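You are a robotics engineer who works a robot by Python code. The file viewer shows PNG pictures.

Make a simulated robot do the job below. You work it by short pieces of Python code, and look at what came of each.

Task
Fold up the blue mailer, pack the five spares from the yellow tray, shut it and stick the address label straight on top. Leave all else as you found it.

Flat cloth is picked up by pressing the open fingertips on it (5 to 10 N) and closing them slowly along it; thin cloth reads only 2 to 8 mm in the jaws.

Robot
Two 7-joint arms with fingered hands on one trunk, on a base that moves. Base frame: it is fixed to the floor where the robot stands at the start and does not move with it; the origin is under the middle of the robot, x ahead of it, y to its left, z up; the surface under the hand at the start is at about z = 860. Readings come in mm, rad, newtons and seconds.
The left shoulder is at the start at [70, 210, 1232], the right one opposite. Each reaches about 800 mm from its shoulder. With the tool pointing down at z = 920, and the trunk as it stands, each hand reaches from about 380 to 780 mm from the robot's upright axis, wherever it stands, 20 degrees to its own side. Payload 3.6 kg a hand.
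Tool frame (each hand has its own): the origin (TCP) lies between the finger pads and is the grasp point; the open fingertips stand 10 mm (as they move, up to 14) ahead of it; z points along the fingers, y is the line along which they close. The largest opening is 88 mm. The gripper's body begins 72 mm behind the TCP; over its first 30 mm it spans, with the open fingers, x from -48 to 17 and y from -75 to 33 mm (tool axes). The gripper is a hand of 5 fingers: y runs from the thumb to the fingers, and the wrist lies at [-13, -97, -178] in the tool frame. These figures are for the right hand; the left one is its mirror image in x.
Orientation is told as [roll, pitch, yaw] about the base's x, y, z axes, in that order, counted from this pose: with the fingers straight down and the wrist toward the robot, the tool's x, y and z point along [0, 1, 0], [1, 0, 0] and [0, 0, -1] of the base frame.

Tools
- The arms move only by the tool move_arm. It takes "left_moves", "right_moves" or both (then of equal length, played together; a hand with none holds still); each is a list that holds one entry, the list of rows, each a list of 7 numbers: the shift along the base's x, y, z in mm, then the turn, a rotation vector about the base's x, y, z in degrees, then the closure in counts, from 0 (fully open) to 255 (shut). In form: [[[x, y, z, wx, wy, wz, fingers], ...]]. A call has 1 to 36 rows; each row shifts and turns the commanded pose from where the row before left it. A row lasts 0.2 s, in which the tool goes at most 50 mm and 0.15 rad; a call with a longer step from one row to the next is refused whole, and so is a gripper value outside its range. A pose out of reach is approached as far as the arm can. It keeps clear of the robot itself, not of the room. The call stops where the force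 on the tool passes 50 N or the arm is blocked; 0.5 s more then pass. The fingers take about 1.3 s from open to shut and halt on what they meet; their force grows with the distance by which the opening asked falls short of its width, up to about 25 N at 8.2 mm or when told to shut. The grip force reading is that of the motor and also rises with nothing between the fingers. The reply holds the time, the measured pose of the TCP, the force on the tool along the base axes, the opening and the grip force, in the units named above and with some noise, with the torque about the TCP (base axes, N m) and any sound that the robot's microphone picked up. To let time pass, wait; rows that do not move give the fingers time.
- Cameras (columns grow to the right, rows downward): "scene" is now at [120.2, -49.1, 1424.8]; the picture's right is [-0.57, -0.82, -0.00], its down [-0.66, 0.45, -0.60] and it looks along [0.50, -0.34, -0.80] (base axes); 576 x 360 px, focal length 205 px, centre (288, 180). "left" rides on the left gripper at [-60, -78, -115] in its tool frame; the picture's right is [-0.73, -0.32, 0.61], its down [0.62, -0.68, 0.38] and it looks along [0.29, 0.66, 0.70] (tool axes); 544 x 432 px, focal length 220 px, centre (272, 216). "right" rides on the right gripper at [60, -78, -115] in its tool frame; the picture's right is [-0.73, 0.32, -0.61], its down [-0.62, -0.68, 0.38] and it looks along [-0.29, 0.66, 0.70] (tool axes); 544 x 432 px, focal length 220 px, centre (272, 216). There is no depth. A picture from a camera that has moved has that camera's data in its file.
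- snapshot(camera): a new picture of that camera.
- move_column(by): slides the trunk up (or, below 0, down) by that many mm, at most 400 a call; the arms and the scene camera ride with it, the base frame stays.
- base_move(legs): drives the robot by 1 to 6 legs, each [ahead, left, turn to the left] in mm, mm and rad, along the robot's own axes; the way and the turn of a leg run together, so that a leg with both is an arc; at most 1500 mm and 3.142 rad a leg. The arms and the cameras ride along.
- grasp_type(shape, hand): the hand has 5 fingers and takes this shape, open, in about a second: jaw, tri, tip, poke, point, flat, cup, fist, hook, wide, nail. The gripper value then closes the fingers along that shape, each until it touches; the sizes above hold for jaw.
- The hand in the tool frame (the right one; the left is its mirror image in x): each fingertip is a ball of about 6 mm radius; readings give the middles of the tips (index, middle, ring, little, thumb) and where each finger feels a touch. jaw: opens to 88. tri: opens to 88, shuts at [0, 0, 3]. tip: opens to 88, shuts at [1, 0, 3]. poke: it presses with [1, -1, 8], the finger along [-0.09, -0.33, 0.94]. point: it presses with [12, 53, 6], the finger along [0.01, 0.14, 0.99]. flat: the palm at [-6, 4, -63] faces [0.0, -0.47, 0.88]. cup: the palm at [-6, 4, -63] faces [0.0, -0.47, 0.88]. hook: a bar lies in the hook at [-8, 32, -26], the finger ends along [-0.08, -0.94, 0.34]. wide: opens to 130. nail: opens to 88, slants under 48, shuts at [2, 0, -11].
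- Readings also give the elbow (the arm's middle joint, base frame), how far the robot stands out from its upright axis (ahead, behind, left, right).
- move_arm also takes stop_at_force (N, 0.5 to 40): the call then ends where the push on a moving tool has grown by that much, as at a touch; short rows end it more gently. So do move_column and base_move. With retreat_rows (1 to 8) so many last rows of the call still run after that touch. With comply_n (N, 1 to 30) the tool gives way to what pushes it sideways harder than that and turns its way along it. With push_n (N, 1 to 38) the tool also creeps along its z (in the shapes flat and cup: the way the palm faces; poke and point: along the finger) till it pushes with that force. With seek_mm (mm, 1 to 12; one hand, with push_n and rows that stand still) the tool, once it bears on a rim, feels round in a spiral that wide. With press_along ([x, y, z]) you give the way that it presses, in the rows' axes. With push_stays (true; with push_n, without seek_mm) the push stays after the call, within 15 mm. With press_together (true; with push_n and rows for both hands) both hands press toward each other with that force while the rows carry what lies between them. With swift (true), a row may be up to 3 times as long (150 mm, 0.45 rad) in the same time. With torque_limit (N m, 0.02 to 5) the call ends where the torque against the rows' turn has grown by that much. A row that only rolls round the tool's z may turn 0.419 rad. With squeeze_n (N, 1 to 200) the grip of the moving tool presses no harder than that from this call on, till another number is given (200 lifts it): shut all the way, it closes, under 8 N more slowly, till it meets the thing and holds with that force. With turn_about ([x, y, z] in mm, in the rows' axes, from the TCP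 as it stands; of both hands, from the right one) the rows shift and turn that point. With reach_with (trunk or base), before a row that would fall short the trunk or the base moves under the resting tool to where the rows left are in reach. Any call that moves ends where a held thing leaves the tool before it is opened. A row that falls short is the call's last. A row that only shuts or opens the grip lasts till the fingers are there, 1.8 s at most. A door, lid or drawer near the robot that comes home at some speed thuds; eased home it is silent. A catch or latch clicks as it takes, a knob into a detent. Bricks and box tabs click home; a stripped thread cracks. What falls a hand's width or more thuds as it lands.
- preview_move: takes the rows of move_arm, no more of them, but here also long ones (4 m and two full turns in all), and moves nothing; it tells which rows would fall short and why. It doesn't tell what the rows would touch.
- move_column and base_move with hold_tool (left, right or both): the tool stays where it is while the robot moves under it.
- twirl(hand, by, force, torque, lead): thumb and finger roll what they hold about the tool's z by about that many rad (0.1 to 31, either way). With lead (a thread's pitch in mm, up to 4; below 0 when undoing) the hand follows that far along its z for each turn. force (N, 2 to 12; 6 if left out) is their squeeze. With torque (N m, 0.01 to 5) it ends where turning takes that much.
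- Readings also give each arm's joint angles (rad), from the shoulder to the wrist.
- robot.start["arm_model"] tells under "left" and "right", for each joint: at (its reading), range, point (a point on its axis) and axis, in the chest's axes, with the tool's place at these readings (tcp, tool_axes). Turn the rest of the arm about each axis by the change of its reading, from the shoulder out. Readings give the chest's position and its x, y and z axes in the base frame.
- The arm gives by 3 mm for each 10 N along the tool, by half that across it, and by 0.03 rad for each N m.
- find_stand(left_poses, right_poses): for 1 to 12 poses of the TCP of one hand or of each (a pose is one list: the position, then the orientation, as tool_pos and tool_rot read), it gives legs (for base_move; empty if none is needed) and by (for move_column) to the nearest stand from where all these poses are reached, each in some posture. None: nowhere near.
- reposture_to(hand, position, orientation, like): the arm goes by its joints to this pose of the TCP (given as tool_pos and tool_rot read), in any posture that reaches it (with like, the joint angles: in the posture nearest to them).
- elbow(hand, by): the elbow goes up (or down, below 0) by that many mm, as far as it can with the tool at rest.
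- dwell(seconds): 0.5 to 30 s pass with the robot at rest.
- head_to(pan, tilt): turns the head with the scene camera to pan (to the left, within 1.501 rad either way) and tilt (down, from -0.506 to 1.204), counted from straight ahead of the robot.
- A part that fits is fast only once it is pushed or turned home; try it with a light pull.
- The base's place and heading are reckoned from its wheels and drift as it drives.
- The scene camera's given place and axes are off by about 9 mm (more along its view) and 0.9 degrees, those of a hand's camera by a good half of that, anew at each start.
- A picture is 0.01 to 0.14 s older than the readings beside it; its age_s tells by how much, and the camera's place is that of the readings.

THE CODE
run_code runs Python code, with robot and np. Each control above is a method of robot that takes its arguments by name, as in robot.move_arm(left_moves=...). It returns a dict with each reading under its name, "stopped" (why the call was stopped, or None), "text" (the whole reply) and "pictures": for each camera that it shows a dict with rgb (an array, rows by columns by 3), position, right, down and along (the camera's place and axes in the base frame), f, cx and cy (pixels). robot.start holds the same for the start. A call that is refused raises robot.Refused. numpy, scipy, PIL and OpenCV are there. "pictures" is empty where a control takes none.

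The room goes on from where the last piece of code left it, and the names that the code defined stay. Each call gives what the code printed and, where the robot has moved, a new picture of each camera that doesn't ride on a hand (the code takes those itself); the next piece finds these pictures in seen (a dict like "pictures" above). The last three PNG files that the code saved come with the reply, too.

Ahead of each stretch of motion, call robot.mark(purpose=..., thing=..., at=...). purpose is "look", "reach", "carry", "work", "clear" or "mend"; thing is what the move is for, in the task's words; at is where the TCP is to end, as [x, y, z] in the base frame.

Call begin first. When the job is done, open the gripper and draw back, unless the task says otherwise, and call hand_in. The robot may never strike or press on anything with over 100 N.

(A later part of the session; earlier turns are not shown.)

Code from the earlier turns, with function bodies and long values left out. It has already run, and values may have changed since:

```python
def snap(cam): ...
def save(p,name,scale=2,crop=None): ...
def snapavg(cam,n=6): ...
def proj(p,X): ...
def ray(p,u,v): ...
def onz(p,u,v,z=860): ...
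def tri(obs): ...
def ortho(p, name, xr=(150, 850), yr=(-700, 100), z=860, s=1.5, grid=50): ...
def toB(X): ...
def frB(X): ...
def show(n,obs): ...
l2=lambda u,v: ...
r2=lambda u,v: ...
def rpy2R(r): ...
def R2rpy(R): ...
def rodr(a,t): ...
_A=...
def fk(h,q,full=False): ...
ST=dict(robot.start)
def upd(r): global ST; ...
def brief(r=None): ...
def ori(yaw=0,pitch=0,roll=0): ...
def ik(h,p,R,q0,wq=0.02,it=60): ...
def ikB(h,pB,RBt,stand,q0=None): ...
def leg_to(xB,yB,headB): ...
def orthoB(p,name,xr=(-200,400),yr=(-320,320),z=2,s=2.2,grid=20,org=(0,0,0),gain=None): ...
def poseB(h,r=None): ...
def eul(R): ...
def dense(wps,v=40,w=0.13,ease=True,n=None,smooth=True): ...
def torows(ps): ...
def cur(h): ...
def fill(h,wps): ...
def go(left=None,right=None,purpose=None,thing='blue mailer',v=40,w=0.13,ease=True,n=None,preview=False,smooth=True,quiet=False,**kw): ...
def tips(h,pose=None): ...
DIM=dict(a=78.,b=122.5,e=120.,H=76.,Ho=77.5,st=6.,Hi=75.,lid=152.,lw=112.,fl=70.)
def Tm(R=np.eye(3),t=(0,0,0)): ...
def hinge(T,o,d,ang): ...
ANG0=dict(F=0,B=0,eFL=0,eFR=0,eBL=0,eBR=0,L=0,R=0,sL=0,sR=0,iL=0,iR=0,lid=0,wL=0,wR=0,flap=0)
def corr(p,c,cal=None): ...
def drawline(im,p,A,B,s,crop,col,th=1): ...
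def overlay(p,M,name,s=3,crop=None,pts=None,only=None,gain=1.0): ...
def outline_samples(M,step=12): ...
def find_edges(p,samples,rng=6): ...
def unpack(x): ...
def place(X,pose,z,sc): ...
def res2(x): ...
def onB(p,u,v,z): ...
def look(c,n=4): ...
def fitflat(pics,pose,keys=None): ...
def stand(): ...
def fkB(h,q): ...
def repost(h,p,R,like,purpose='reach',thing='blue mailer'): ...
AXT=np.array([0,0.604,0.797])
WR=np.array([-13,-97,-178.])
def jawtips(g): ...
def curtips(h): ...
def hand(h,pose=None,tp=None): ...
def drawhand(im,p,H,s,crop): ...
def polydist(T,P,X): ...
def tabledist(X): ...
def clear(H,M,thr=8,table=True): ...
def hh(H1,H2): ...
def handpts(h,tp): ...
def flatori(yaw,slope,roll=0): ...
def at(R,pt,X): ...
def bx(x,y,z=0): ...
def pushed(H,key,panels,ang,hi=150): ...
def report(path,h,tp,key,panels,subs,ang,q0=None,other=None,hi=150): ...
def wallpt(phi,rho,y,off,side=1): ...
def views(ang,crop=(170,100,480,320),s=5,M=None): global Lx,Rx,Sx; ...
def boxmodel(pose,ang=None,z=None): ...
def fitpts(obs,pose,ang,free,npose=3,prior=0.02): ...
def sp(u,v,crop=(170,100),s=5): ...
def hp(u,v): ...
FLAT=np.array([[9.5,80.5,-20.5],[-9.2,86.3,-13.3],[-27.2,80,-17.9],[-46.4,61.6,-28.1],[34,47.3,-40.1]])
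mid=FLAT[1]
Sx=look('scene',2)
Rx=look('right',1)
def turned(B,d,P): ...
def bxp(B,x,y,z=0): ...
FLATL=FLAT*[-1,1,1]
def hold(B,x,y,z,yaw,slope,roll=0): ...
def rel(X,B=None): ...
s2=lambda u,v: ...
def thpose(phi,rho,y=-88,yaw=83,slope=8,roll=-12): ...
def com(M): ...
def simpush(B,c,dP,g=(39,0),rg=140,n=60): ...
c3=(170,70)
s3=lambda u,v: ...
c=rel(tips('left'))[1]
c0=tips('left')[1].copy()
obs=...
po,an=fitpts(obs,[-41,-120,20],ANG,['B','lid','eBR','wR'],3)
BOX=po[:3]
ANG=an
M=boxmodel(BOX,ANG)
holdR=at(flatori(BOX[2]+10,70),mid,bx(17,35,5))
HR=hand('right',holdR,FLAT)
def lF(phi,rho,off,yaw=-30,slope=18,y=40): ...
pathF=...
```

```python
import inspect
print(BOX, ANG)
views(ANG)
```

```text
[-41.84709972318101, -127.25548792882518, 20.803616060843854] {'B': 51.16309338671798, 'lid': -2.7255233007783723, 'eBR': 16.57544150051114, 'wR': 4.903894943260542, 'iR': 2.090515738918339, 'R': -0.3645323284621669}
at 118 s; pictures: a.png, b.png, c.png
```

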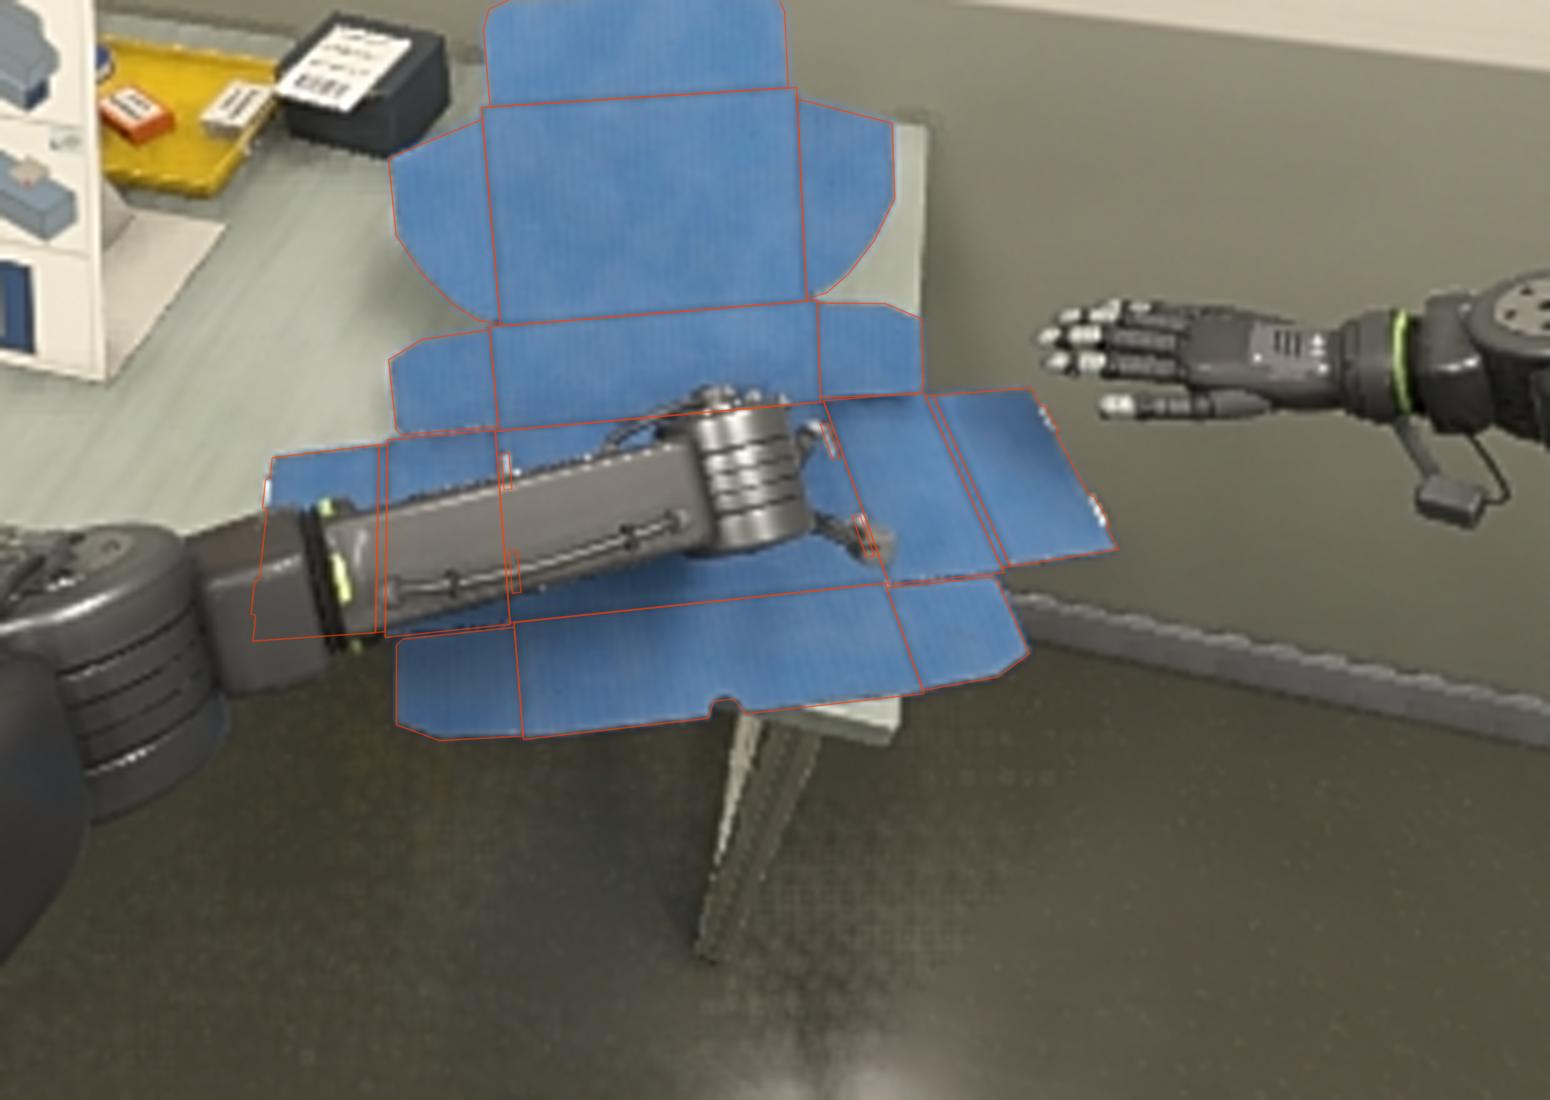

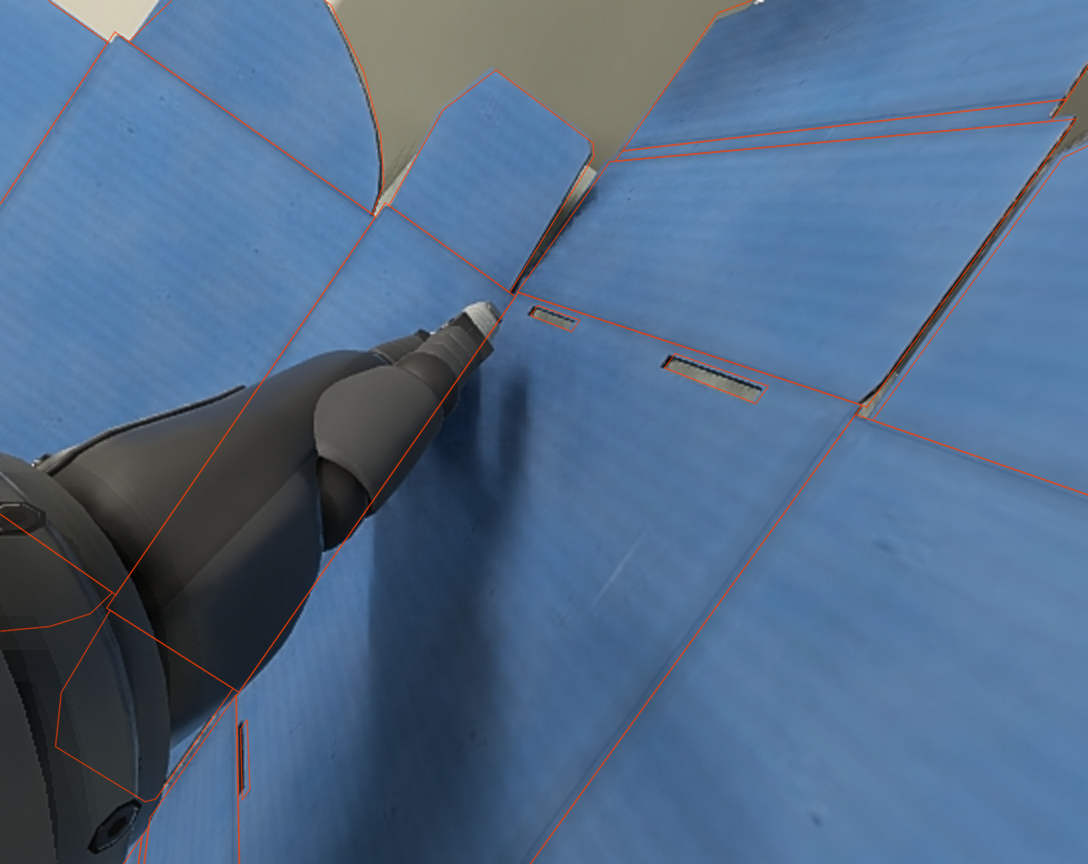

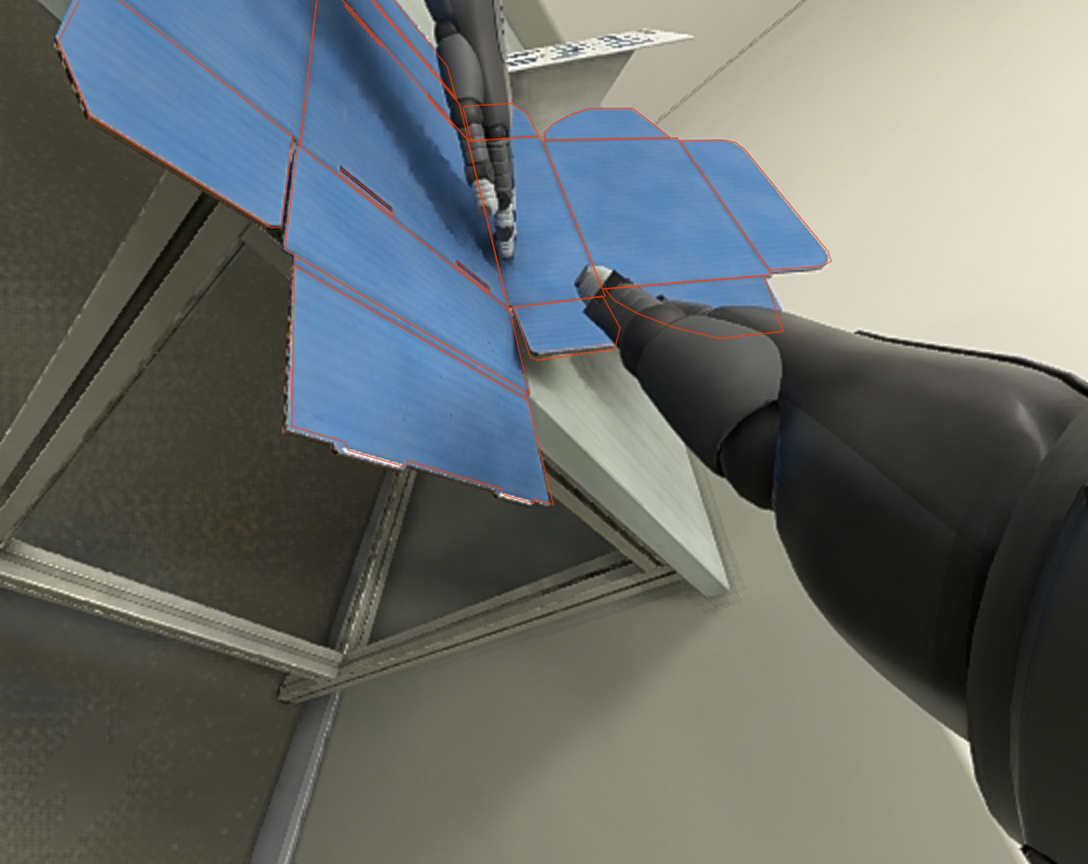

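```python
print(DIM,ANG0,AXT,WR)
for w in pathF: print(np.round(w[0]),np.round(rel(w[0])))
for h in('left','right'): print(h,_A[h]['rng'].round(2).tolist(), _A[h]['pt'].round(0).tolist())
```

```text
{'a': 78.0, 'b': 122.5, 'e': 120.0, 'H': 76.0, 'Ho': 77.5, 'st': 6.0, 'Hi': 75.0, 'lid': 152.0, 'lw': 112.0, 'fl': 70.0} {'F': 0, 'B': 0, 'eFL': 0, 'eFR': 0, 'eBL': 0, 'eBR': 0, 'L': 0, 'R': 0, 'sL': 0, 'sR': 0, 'iL': 0, 'iR': 0, 'lid': 0, 'wL': 0, 'wR': 0, 'flap': 0} [0.    0.604 0.797] [ -13.  -97. -178.]
[-306. -137.  -39.] [-250.   85.  -43.]
[-263. -134.  -47.] [-209.   72.  -51.]
[-265. -135.  -21.] [-211.   72.  -25.]
[-255. -131.    8.] [-200.   72.    4.]
[-236. -123.   29.] [-180.   73.   25.]
[-212. -114.   38.] [-154.   73.   34.]
[-189. -104.   39.] [-129.   74.   35.]
[-170.  -96.   28.] [-108.   75.   24.]
[-159.  -92.    4.] [-97.  75.  -0.]
left [[-1.15, 2.97], [-0.4, 2.57], [-2.57, 2.57], [0.03, 2.51], [-2.86, 2.86], [-1.41, 1.41], [-3.0, 3.0]] [[68.0, 144.0, 0.0], [68.0, 212.0, -0.0], [154.0, 230.0, 26.0], [362.0, 241.0, 85.0], [414.0, 158.0, 93.0], [465.0, -33.0, 92.0], [498.0, -33.0, 48.0]]
right [[-1.15, 2.97], [-0.4, 2.57], [-2.57, 2.57], [0.03, 2.51], [-2.86, 2.86], [-1.41, 1.41], [-3.0, 3.0]] [[68.0, -140.0, 0.0], [68.0, -208.0, 1.0], [30.0, -290.0, -17.0], [-36.0, -495.0, -44.0], [49.0, -508.0, 2.0], [222.0, -476.0, 93.0], [255.0, -476.0, 49.0]]
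at 118 s; pictures: none, as the robot has not moved
```

```python
print(stand())
HR=hand('right',holdR,FLAT)
def mkF(yaw,s0,s1,y=45):
    P=[lF(0,112,-25,yaw,s0,y),lF(0,106,16,yaw,s0,y),lF(0,58,20,yaw,s0,y)]
    for phi in(20,45,70,95,120,145,168):
        P.append(lF(phi,56,7,yaw,s0+(s1-s0)*phi/168,y))
    return P
for yaw,s0,s1 in((-30,10,18),(-45,10,18),(-45,10,30),(-55,10,25)):
    print('---',yaw,s0,s1)
    report(mkF(yaw,s0,s1),'left',FLAT,'F',['F'],['eFL','eFR'],ANG,other=HR,hi=178)
```

```text
(np.float64(-587.7589093819337), np.float64(-193.5534149586614), np.float64(13.789690267340141), np.float64(1231.3))
--- -30 10 18
[-313. -149.  -11.] None {'eFL': None, 'eFR': None} {} ik 0 0.22 {'base': ('middle', -1)} (173, 'ring', 'thumb')
[-307. -147.  -52.] None {'eFL': None, 'eFR': None} {} ik 0 0.36 {'base': ('middle', -1)} (178, 'ring', 'thumb')
[-262. -130.  -56.] (np.float64(1.0), 'F', 'little', [76.0, -96.0, -8.0]) {'eFL': None, 'eFR': None} {} ik 0 0.42 {'base': ('middle', -1)} (136, 'ring', 'thumb')
[-260. -128.  -22.] (np.float64(26.0), 'F', 'ring', [69.0, -71.0, -8.0]) {'eFL': None, 'eFR': None} {} ik 0 0.31 {'base': ('middle', -1)} (121, 'ring', 'thumb')
[-251. -125.    2.] (np.float64(49.0), 'F', 'ring', [56.0, -64.0, -7.0]) {'eFL': None, 'eFR': None} {} ik 0 0.25 {'base': ('middle', -1)} (105, 'ring', 'thumb')
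[-234. -118.   19.] (np.float64(74.0), 'F', 'ring', [57.0, -64.0, -7.0]) {'eFL': None, 'eFR': None} {} ik 0 0.24 {'base': ('middle', -1)} (83, 'ring', 'thumb')
[-213. -109.   27.] (np.float64(97.0), 'F', 'ring', [59.0, -64.0, -7.0]) {'eFL': None, 'eFR': None} {} ik 0 0.22 {'base': ('middle', -1)} (59, 'ring', 'thumb')
[-191. -101.   24.] (np.float64(121.0), 'F', 'ring', [60.0, -64.0, -7.0]) {'eFL': None, 'eFR': None} {} ik 0 0.19 {'base': ('middle', -1)} (37, 'ring', 'thumb')
[-173.  -94.   12.] (np.float64(145.0), 'F', 'middle', [56.0, -45.0, -7.0]) {'eFL': None, 'eFR': None} {} ik 0 0.2 {'base': ('middle', -1), 'F': ('thumb', 9)} (22, 'ring', 'thumb')
[-163.  -89.   -6.] (np.float64(168.0), 'F', 'middle', [56.0, -45.0, -7.0]) {'eFL': None, 'eFR': None} {} ik 0 0.23 {'base': ('middle', -1), 'F': ('index', 11)} (23, 'ring', 'thumb')
--- -45 10 18
[-309. -129.  -11.] None {'eFL': None, 'eFR': None} {} ik 0 0.17 {'base': ('middle', -1)} (168, 'ring', 'thumb')
[-303. -127.  -52.] None {'eFL': None, 'eFR': None} {} ik 0 0.31 {'base': ('middle', -1)} (174, 'little', 'thumb')
[-259. -109.  -56.] (np.float64(6.0), 'F', 'little', [79.0, -110.0, -8.0]) {'eFL': None, 'eFR': None} {} ik 0 0.39 {'base': ('middle', -1)} (131, 'little', 'thumb')
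[-256. -108.  -22.] (np.float64(32.0), 'F', 'little', [64.0, -98.0, -9.0]) {'eFL': None, 'eFR': None} {} ik 0 0.29 {'base': ('middle', -1)} (117, 'ring', 'thumb')
[-247. -104.    2.] (np.float64(55.0), 'F', 'little', [56.0, -91.0, -7.0]) {'eFL': None, 'eFR': None} {} ik 0 0.23 {'base': ('middle', -1)} (101, 'ring', 'thumb')
[-230.  -97.   19.] (np.float64(79.0), 'F', 'little', [61.0, -91.0, -7.0]) {'eFL': None, 'eFR': None} {} ik 0 0.23 {'base': ('middle', -1)} (78, 'ring', 'thumb')
[-209.  -88.   27.] (np.float64(102.0), 'F', 'ring', [59.0, -63.0, -7.0]) {'eFL': None, 'eFR': None} {} ik 0 0.27 {'base': ('middle', -1)} (54, 'ring', 'thumb')
[-187.  -80.   24.] (np.float64(125.0), 'F', 'ring', [62.0, -63.0, -7.0]) {'eFL': None, 'eFR': None} {} ik 0 0.34 {'base': ('middle', -1)} (32, 'ring', 'thumb')
[-169.  -72.   12.] (np.float64(147.0), 'F', 'ring', [64.0, -63.0, -7.0]) {'eFL': None, 'eFR': None} {} ik 0 0.43 {'base': ('middle', -1), 'F': ('thumb', 9)} (18, 'little', 'thumb')
[-159.  -68.   -6.] (np.float64(168.0), 'F', 'middle', [56.0, -45.0, -7.0]) {'eFL': None, 'eFR': None} {} ik 0 0.51 {'base': ('middle', -1), 'F': ('index', 11)} (18, 'ring', 'thumb')
--- -45 10 30
[-309. -129.  -11.] None {'eFL': None, 'eFR': None} {} ik 0 0.17 {'base': ('middle', -1)} (168, 'ring', 'thumb')
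[-303. -127.  -52.] None {'eFL': None, 'eFR': None} {} ik 0 0.31 {'base': ('middle', -1)} (174, 'little', 'thumb')
[-259. -109.  -56.] (np.float64(6.0), 'F', 'little', [79.0, -110.0, -8.0]) {'eFL': None, 'eFR': None} {} ik 0 0.39 {'base': ('middle', -1)} (131, 'little', 'thumb')
[-257. -108.  -20.] (np.float64(33.0), 'F', 'little', [64.0, -98.0, -9.0]) {'eFL': None, 'eFR': None} {} ik 0 0.28 {'base': ('middle', -1)} (116, 'little', 'thumb')
[-249. -103.    6.] (np.float64(56.0), 'F', 'little', [57.0, -91.0, -7.0]) {'eFL': None, 'eFR': None} {} ik 0 0.22 {'base': ('middle', -1)} (100, 'ring', 'thumb')
[-233.  -96.   26.] (np.float64(79.0), 'F', 'little', [63.0, -90.0, -6.0]) {'eFL': None, 'eFR': None} {} ik 0 0.21 {'base': ('middle', -1)} (78, 'ring', 'thumb')
[-212.  -87.   37.] (np.float64(102.0), 'F', 'ring', [60.0, -63.0, -7.0]) {'eFL': None, 'eFR': None} {} ik 0 0.26 {'base': ('middle', -1)} (53, 'ring', 'thumb')
[-191.  -78.   37.] (np.float64(124.0), 'F', 'ring', [63.0, -62.0, -7.0]) {'eFL': None, 'eFR': None} {} ik 0 0.34 {'base': ('middle', -1)} (31, 'ring', 'thumb')
[-173.  -71.   27.] (np.float64(146.0), 'F', 'ring', [65.0, -62.0, -7.0]) {'eFL': None, 'eFR': None} {} ik 0 0.41 {'base': ('middle', -1), 'F': ('thumb', 9)} (16, 'little', 'thumb')
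[-163.  -66.   12.] (np.float64(168.0), 'F', 'middle', [56.0, -45.0, -7.0]) {'eFL': None, 'eFR': None} {} ik 0 0.43 {'base': ('middle', -1), 'F': ('index', 11)} (13, 'little', 'thumb')
--- -55 10 25
[-304. -116.  -11.] None {'eFL': None, 'eFR': None} {} ik 0 0.17 {'base': ('middle', -1)} (162, 'little', 'thumb')
[-298. -114.  -52.] None {'eFL': None, 'eFR': None} {} ik 0 0.32 {'base': ('middle', -1)} (166, 'little', 'thumb')
[-253.  -97.  -56.] (np.float64(8.0), 'F', 'little', [75.0, -121.0, -8.0]) {'eFL': np.float64(4.0), 'eFR': None} {} ik 0 0.42 {'base': ('middle', -1)} (124, 'little', 'thumb')
[-252.  -95.  -21.] (np.float64(38.0), 'F', 'little', [56.0, -98.0, -9.0]) {'eFL': None, 'eFR': None} {} ik 0 0.31 {'base': ('middle', -1)} (109, 'little', 'thumb')
[-243.  -91.    5.] (np.float64(63.0), 'F', 'little', [52.0, -89.0, -7.0]) {'eFL': None, 'eFR': None} {} ik 0 0.26 {'base': ('middle', -1)} (94, 'little', 'thumb')
[-226.  -83.   23.] (np.float64(86.0), 'F', 'little', [60.0, -89.0, -7.0]) {'eFL': None, 'eFR': None} {} ik 0 0.25 {'base': ('middle', -1)} (72, 'little', 'thumb')
[-205.  -74.   33.] (np.float64(107.0), 'F', 'little', [68.0, -88.0, -7.0]) {'eFL': None, 'eFR': None} {} ik 0 0.3 {'base': ('middle', -1)} (48, 'little', 'thumb')
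[-184.  -65.   32.] (np.float64(127.0), 'F', 'ring', [64.0, -61.0, -7.0]) {'eFL': None, 'eFR': None} {} ik 0 0.39 {'base': ('middle', -1)} (26, 'little', 'thumb')
[-166.  -58.   21.] (np.float64(147.0), 'F', 'ring', [67.0, -61.0, -6.0]) {'eFL': None, 'eFR': None} {} ik 0 0.48 {'base': ('middle', -1), 'F': ('thumb', 9)} (9, 'little', 'thumb')
[-156.  -53.    4.] (np.float64(168.0), 'F', 'middle', [56.0, -45.0, -7.0]) {'eFL': None, 'eFR': None} {} ik 0 0.56 {'base': ('middle', -1), 'F': ('index', 11)} (10, 'little', 'thumb')
at 118 s; pictures: none, as the robot has not moved
```

```python
TP={'left':None,'right':None}
def chk(left=None,right=None,ang=None,v=40,w=0.13,n=None,step=1,thr=10,skip=(),tp=None,start=None,q0=None,box=None,shape=None):
    W={h:(fill(h,x) if not start or h not in start else [start[h]]+[tuple(list(a)+[0]*(3-len(a))) for a in x]) for h,x in(('left',left),('right',right)) if x is not None}
    D={h:dense(W[h],v,w,True,n) for h in W}
    while len({len(d) for d in D.values()})>1:
        N=max(len(d) for d in D.values())-1;D={h:dense(W[h],v,w,True,N) for h in W}
    M={k:x for k,x in boxmodel(box or BOX,ANG if ang is None else ang).items() if k not in skip}
    q={h:np.array((q0 or {}).get(h,ST[h+'_joint angles'])) for h in W};N=len(list(D.values())[0]);print(N-1,'rows')
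    for i in range(N):
        H={};s=''
        for h in('left','right'):
            t=(tp or {}).get(h)
            if h in D:
                if callable(t):t=t(D[h][i][2])
                H[h]=hand(h,D[h][i],t);q[h],e,er,mg=ikB(h,D[h][i][0],D[h][i][1],stand(),q[h])
                s+=f" {h[0]} {np.round(rel(D[h][i][0],box)).astype(int).tolist()} ik{e:.0f}/{mg:.2f} {clear(H[h],M,thr)}"
            else: H[h]=hand(h,(start or {}).get(h),None if callable(t) else t)
        if i%step==0 or i==N-1: print(i,s,hh(H['left'],H['right']))
    return q
holdR=at(flatori(BOX[2]+15,70),mid,bx(20,45,5))
PFW=mkF(-38,10,18,y=40)
LT=[hold(BOX,55,-60,32,-21,24),hold(BOX,-90,15,45,-32,15),lF(0,108,-14,-38,10,40),lF(0,103,17,-38,10,40),lF(0,58,20,-38,10,40)]
RT=[at(flatori(BOX[2]+50,25,-5),mid,bx(0,-200,70)),at(flatori(BOX[2]+30,50),mid,bx(5,-60,70)),(holdR[0]+[0,0,14],holdR[1])]
chk(LT,RT)
HR=hand('right',holdR,FLAT)
report(PFW[2:],'left',FLAT,'F',['F'],['eFL','eFR'],ANG,other=HR,hi=178)
```

```text
12 rows
0  l [-6, -44, -10] ik0/0.35 {'base': ('middle', 4), 'B': ('middle', 0), 'table': ('middle', 6)} r [-9, -307, 46] ik0/0.34 {} (144, 'thumb', 'index')
1  l [-15, -42, 2] ik0/0.33 {} r [-19, -301, 46] ik0/0.38 {} (135, 'thumb', 'index')
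2  l [-34, -35, 13] ik0/0.31 {} r [-39, -285, 48] ik0/0.45 {} (122, 'thumb', 'index')
3  l [-63, -18, 13] ik0/0.27 {} r [-59, -262, 52] ik0/0.52 {} (116, 'thumb', 'index')
4  l [-93, 5, 13] ik0/0.22 {} r [-70, -235, 59] ik0/0.56 {} (122, 'thumb', 'index')
5  l [-124, 28, 13] ik0/0.16 {} r [-75, -199, 69] ik0/0.52 {} (119, 'index', 'index')
6  l [-156, 47, 12] ik0/0.07 {} r [-76, -160, 80] ik0/0.45 {} (111, 'index', 'thumb')
7  l [-193, 61, 9] ik0/0.26 {} r [-75, -120, 88] ik0/0.39 {} (119, 'middle', 'thumb')
8  l [-233, 75, -6] ik0/0.20 {} r [-72, -83, 90] ik0/0.34 {} (147, 'middle', 'thumb')
9  l [-252, 81, -26] ik0/0.23 {} r [-68, -45, 86] ik0/0.31 {} (165, 'ring', 'thumb')
10  l [-245, 81, -57] ik0/0.34 {} r [-62, -7, 79] ik0/0.28 {} (171, 'ring', 'thumb')
11  l [-220, 81, -59] ik0/0.38 {'F': ('little', 1)} r [-56, 21, 71] ik0/0.25 {} (152, 'ring', 'thumb')
12  l [-202, 81, -59] ik0/0.41 {'F': ('little', -8)} r [-53, 35, 67] ik0/0.23 {} (139, 'ring', 'thumb')
[-259. -123.  -56.] (np.float64(4.0), 'F', 'little', [77.0, -98.0, -9.0]) {'eFL': None, 'eFR': None} {} ik 0 0.41 {'base': ('middle', 0)} (135, 'ring', 'thumb')
[-257. -122.  -22.] (np.float64(29.0), 'F', 'little', [70.0, -92.0, -8.0]) {'eFL': None, 'eFR': None} {} ik 0 0.3 {'base': ('middle', 0)} (120, 'ring', 'thumb')
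[-248. -118.    2.] (np.float64(51.0), 'F', 'ring', [54.0, -59.0, -7.0]) {'eFL': None, 'eFR': None} {} ik 0 0.24 {'base': ('middle', 0)} (104, 'ring', 'thumb')
[-231. -111.   19.] (np.float64(76.0), 'F', 'ring', [56.0, -59.0, -7.0]) {'eFL': None, 'eFR': None} {} ik 0 0.23 {'base': ('middle', 0)} (82, 'ring', 'thumb')
[-210. -103.   27.] (np.float64(100.0), 'F', 'ring', [59.0, -59.0, -7.0]) {'eFL': None, 'eFR': None} {} ik 0 0.2 {'base': ('middle', 0)} (58, 'ring', 'palm')
[-188.  -94.   24.] (np.float64(123.0), 'F', 'ring', [61.0, -59.0, -7.0]) {'eFL': None, 'eFR': None} {} ik 0 0.27 {'base': ('middle', 0)} (37, 'little', 'thumb')
[-170.  -87.   12.] (np.float64(145.0), 'F', 'ring', [62.0, -59.0, -7.0]) {'eFL': None, 'eFR': None} {} ik 0 0.34 {'base': ('middle', 0), 'F': ('thumb', 8)} (20, 'little', 'thumb')
[-160.  -83.   -6.] (np.float64(168.0), 'F', 'middle', [56.0, -40.0, -7.0]) {'eFL': None, 'eFR': None} {} ik 0 0.39 {'base': ('middle', 0)} (18, 'little', 'thumb')
at 118 s; pictures: none, as the robot has not moved
```

```python
LT=[hold(BOX,58,-60,34,-21,24),hold(BOX,-90,15,42,-35,13),lF(0,108,-14,-38,8,40),lF(0,101,24,-38,8,40),lF(0,58,29,-38,8,40)]
chk(LT,RT,step=20)
r=go(left=LT,right=RT,purpose='reach',v=36)
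robot.mark(purpose='work',thing='blue mailer',at=[float(x) for x in frB(holdR[0])])
r=upd(robot.move_arm(right_moves=[[[0,0,0,0,0,0,0]]*6],push_n=20,press_along=[0,0,-1],push_stays=True));brief(r)
print(rel(tips('right')).round(0),rel(tips('left')).round(0))
views(ANG)
```

```text
12 rows
0  l [-6, -44, -10] ik0/0.35 {'base': ('middle', 4), 'B': ('middle', 0), 'table': ('middle', 6)} r [-9, -307, 46] ik0/0.34 {} (144, 'thumb', 'index')
12  l [-201, 80, -71] ik0/0.46 {'F': ('little', 2)} r [-53, 35, 67] ik0/0.23 {} (143, 'ring', 'index')
t 122.2 stopped None
left B [-258.6 -122.2  -68.7] rot [-0.006 -0.344 -0.517] F [-0.3  0.   0.1] gap 0.0 gf 0.1 q [ 0.57  0.6  -1.72  2.04 -0.52 -1.05  1.45]
right B [-105.6 -113.9   70.9] rot [-0.001  0.732  0.417] F [-0.3 -0.6  0.4] gap 0.0 gf 0.0 q [ 1.63  0.22 -2.01  1.31  1.8  -1.24  0.63]
 err left [-0.9  1.7 -1.4] [-0.2  0.5 -0.2]
 err right [-1.7 -0.5  0.4] [-0.1  0.   0.4]
["left joints allow a turn about the tool's z of: [4.712, -1.396]", "right joints allow a turn about the tool's z of: [0.873, -1.047]"]
t 123.7 stopped None
left B [-259.2 -124.6  -68.1] rot [-0.006 -0.346 -0.517] F [0.1 0.3 0.2] gap 0.0 gf 0.0 q [ 0.57  0.6  -1.72  2.03 -0.51 -1.04  1.45]
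right B [-104.5 -113.3   52.5] rot [-0.001  0.691  0.414] F [-3.  -3.8 18.3] gap 0.0 gf 0.1 q [ 1.6   0.22 -2.02  1.31  1.75 -1.18  0.65]
[[17. 65. 14.]
 [23. 46.  4.]
 [27. 29. 12.]
 [21.  8. 31.]
 [-4. 84. 49.]] [[-154.   29.  -25.]
 [-137.   40.  -31.]
 [-130.   58.  -25.]
 [-136.   86.  -21.]
 [-199.   34.  -18.]]
at 124 s; pictures: scene, a.png, b.png, c.png
```

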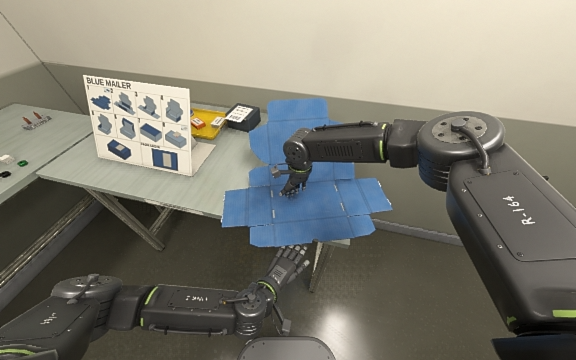

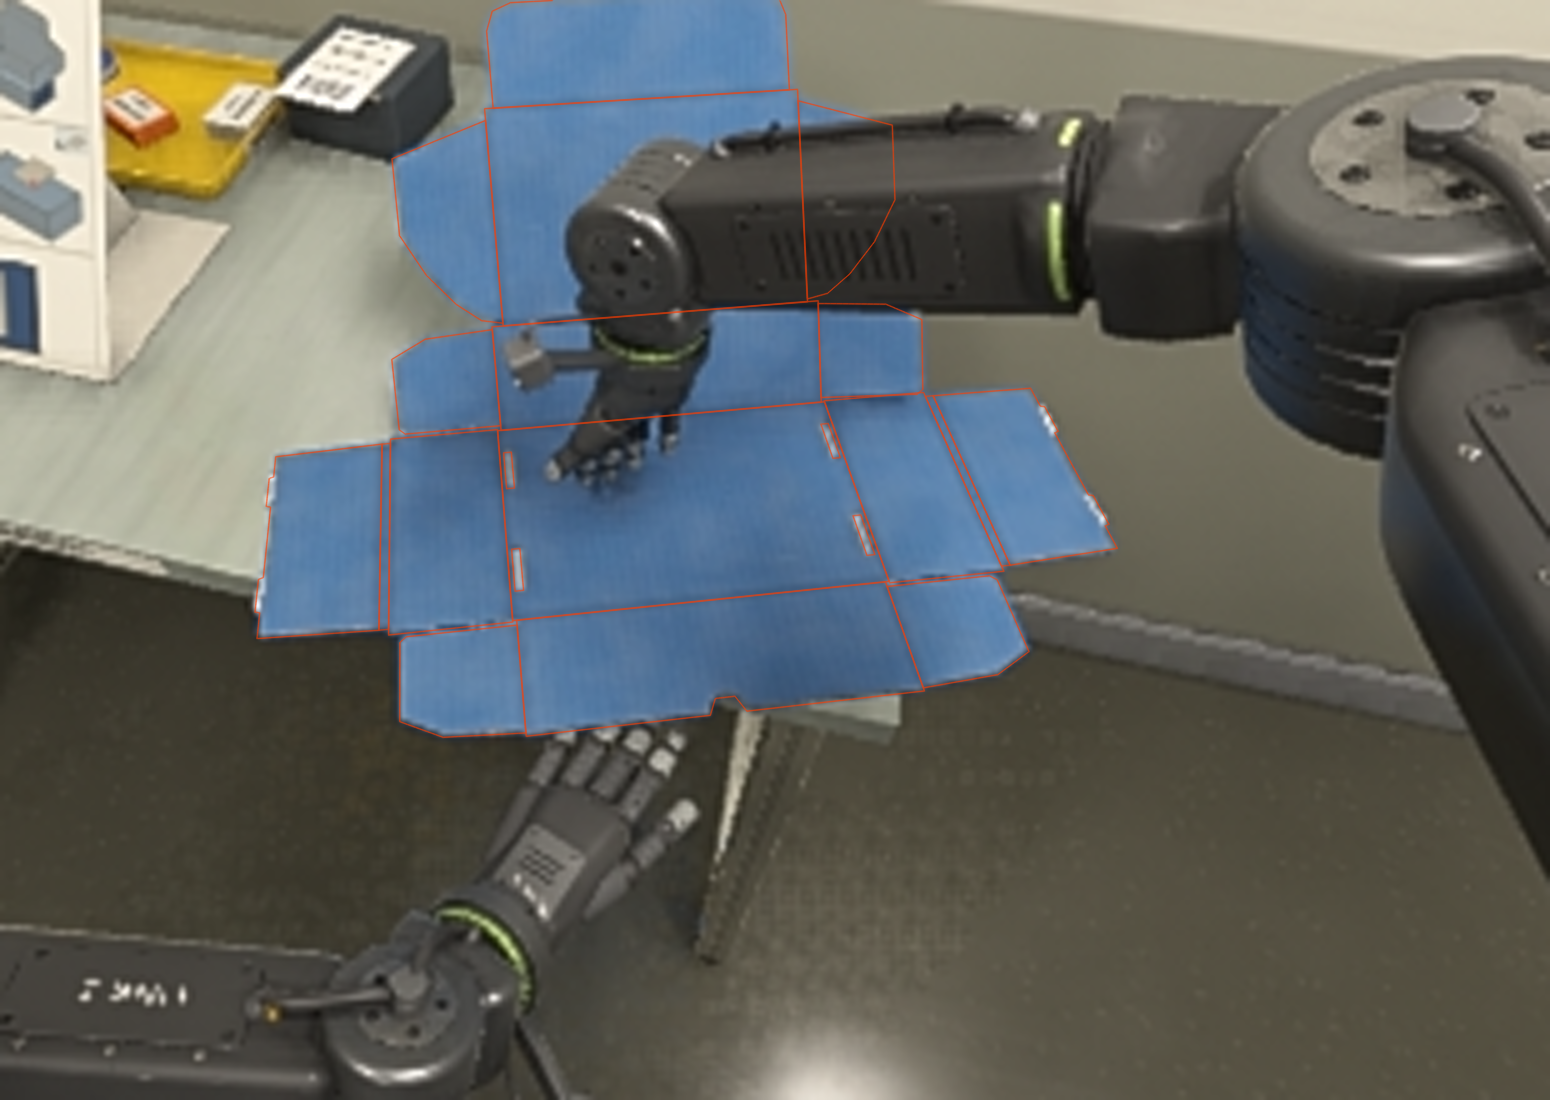

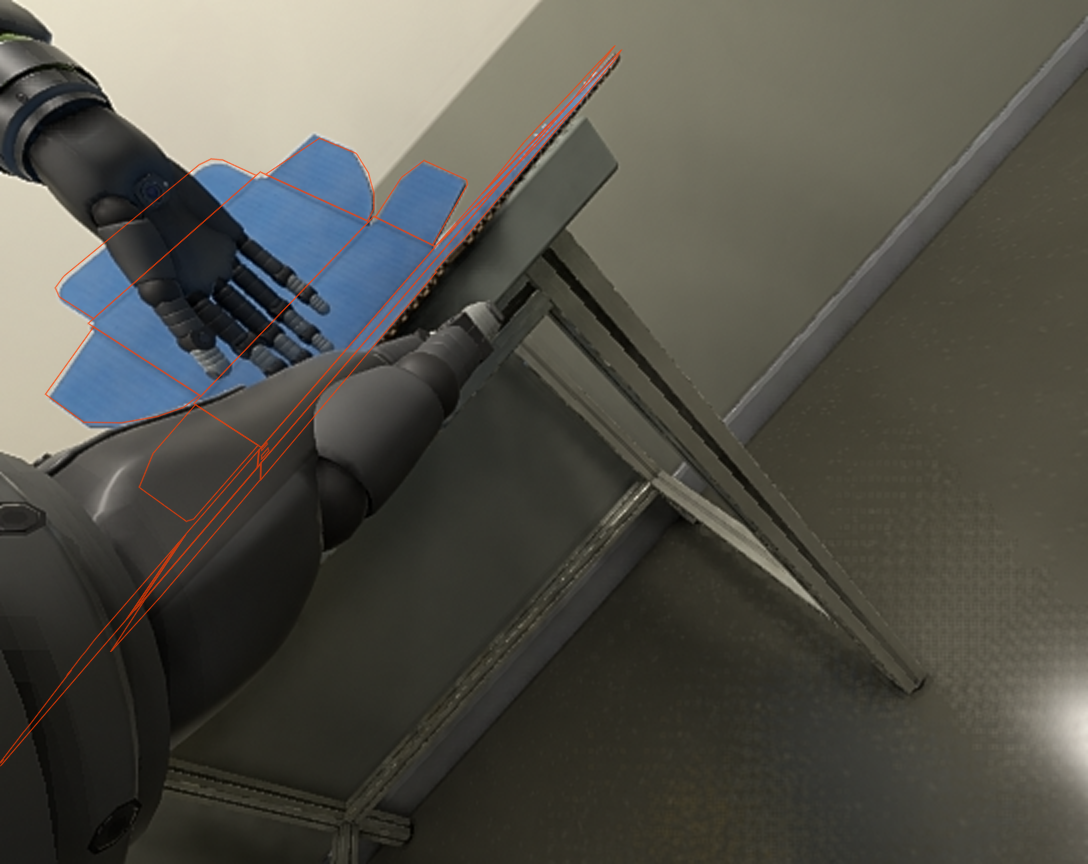

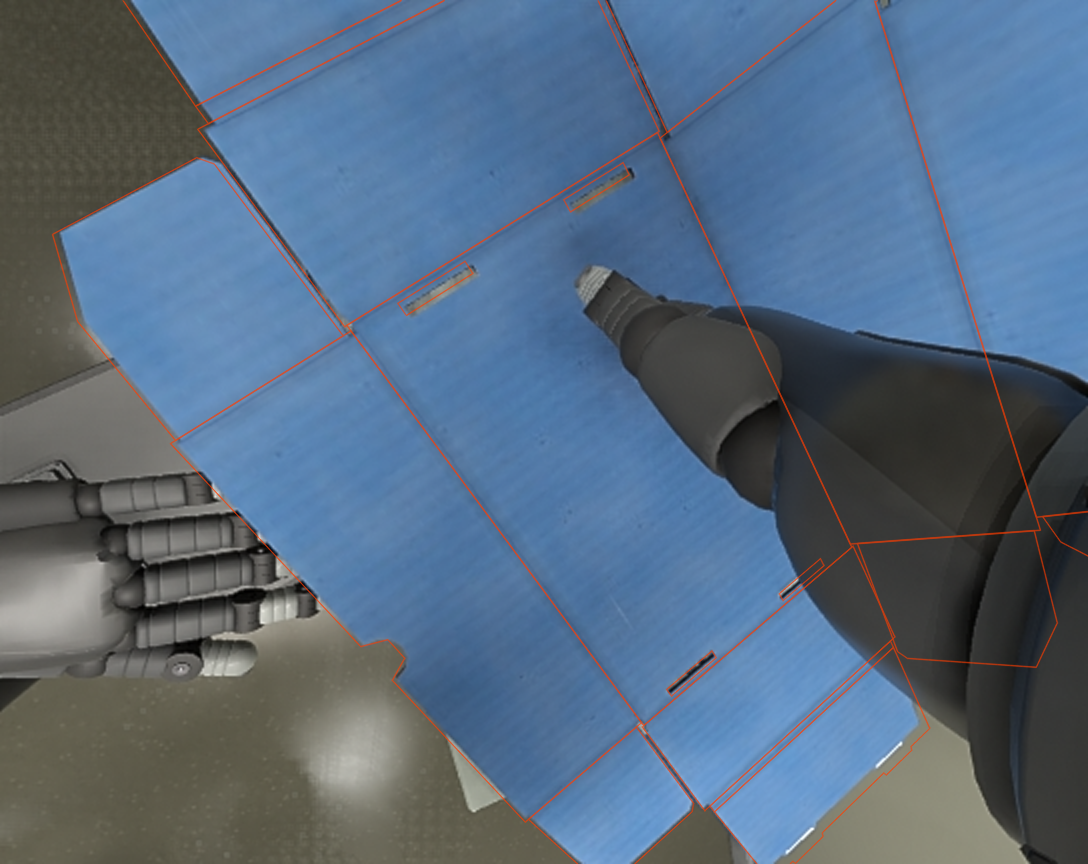

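```python
P=[lF(phi,56,7,-38,8+10*phi/168,40) for phi in(10,30,55,80,105,130,150,170)]
r=go(left=P,purpose='work',v=22)
print(rel(tips('left')).round(0))
for s in(0.6,3,0.6):
    r=upd(robot.dwell(seconds=s));print({k:v for k,v in r.items() if 'force' in k or 'torque' in k})
views({**ANG,'F':165})
```

```text
t 126.7 stopped None
left B [-163.   -83.6    0.6] rot [ 0.011 -0.224 -0.526] F [-12.5  -0.9  11.5] gap 0.0 gf 0.2 q [ 0.88  0.62 -1.56  2.02  0.1  -1.    1.16]
right B [-101.2 -110.7   47.3] rot [-0.009  0.668  0.404] F [ 6.6  2.2 18.9] gap 0.0 gf 0.1 q [ 1.59  0.22 -2.03  1.3   1.73 -1.16  0.66]
 err left [-4.  -1.3  8.2] [-0.3 -2.9 -0.5]
['left_touch: [-, [8.0, 90.2, -13.6], [30.8, 86.3, -22.2], -, -]', 'right_still pressing with: 20', 'right_touch: [-, [-8.3, 98.9, -20.7], -, -, [33.1, 43.0, -36.9]]', "left joints allow a turn about the tool's z of: [1.047, -0.349]"]
[[-47.  30.  35.]
 [-28.  37.  32.]
 [-20.  56.  41.]
 [-26.  85.  41.]
 [-91.  33.  46.]]
{'left_contact_force': [-12.5, 0.6, 10.0], 'left_mean force': [-11.22, 0.95, 9.99], 'left_wrist_torque': [-0.24, -1.36, -0.23], 'left_grasp_force': 0.0, 'right_contact_force': [8.4, 0.5, 18.5], 'right_mean force': [7.18, 0.76, 19.11], 'right_wrist_torque': [0.57, -1.9, -0.21], 'right_grasp_force': 0.1}
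{'left_contact_force': [-6.9, -1.9, 14.7], 'left_mean force': [-9.15, -0.24, 13.01], 'left_wrist_torque': [-0.26, -1.53, -0.27], 'left_grasp_force': 0.1, 'right_contact_force': [9.6, 3.7, 21.3], 'right_mean force': [9.68, 2.0, 19.85], 'right_wrist_torque': [0.67, -2.13, -0.06], 'right_grasp_force': 0.2}
{'left_contact_force': [-5.9, -1.5, 16.7], 'left_mean force': [-6.53, -1.25, 15.44], 'left_wrist_torque': [-0.23, -1.49, -0.3], 'left_grasp_force': 0.0, 'right_contact_force': [9.6, 2.6, 20.9], 'right_mean force': [9.11, 2.38, 20.75], 'right_wrist_torque': [0.68, -2.12, -0.05], 'right_grasp_force': 0.0}
at 131 s; pictures: scene, a.png, b.png, c.png
```

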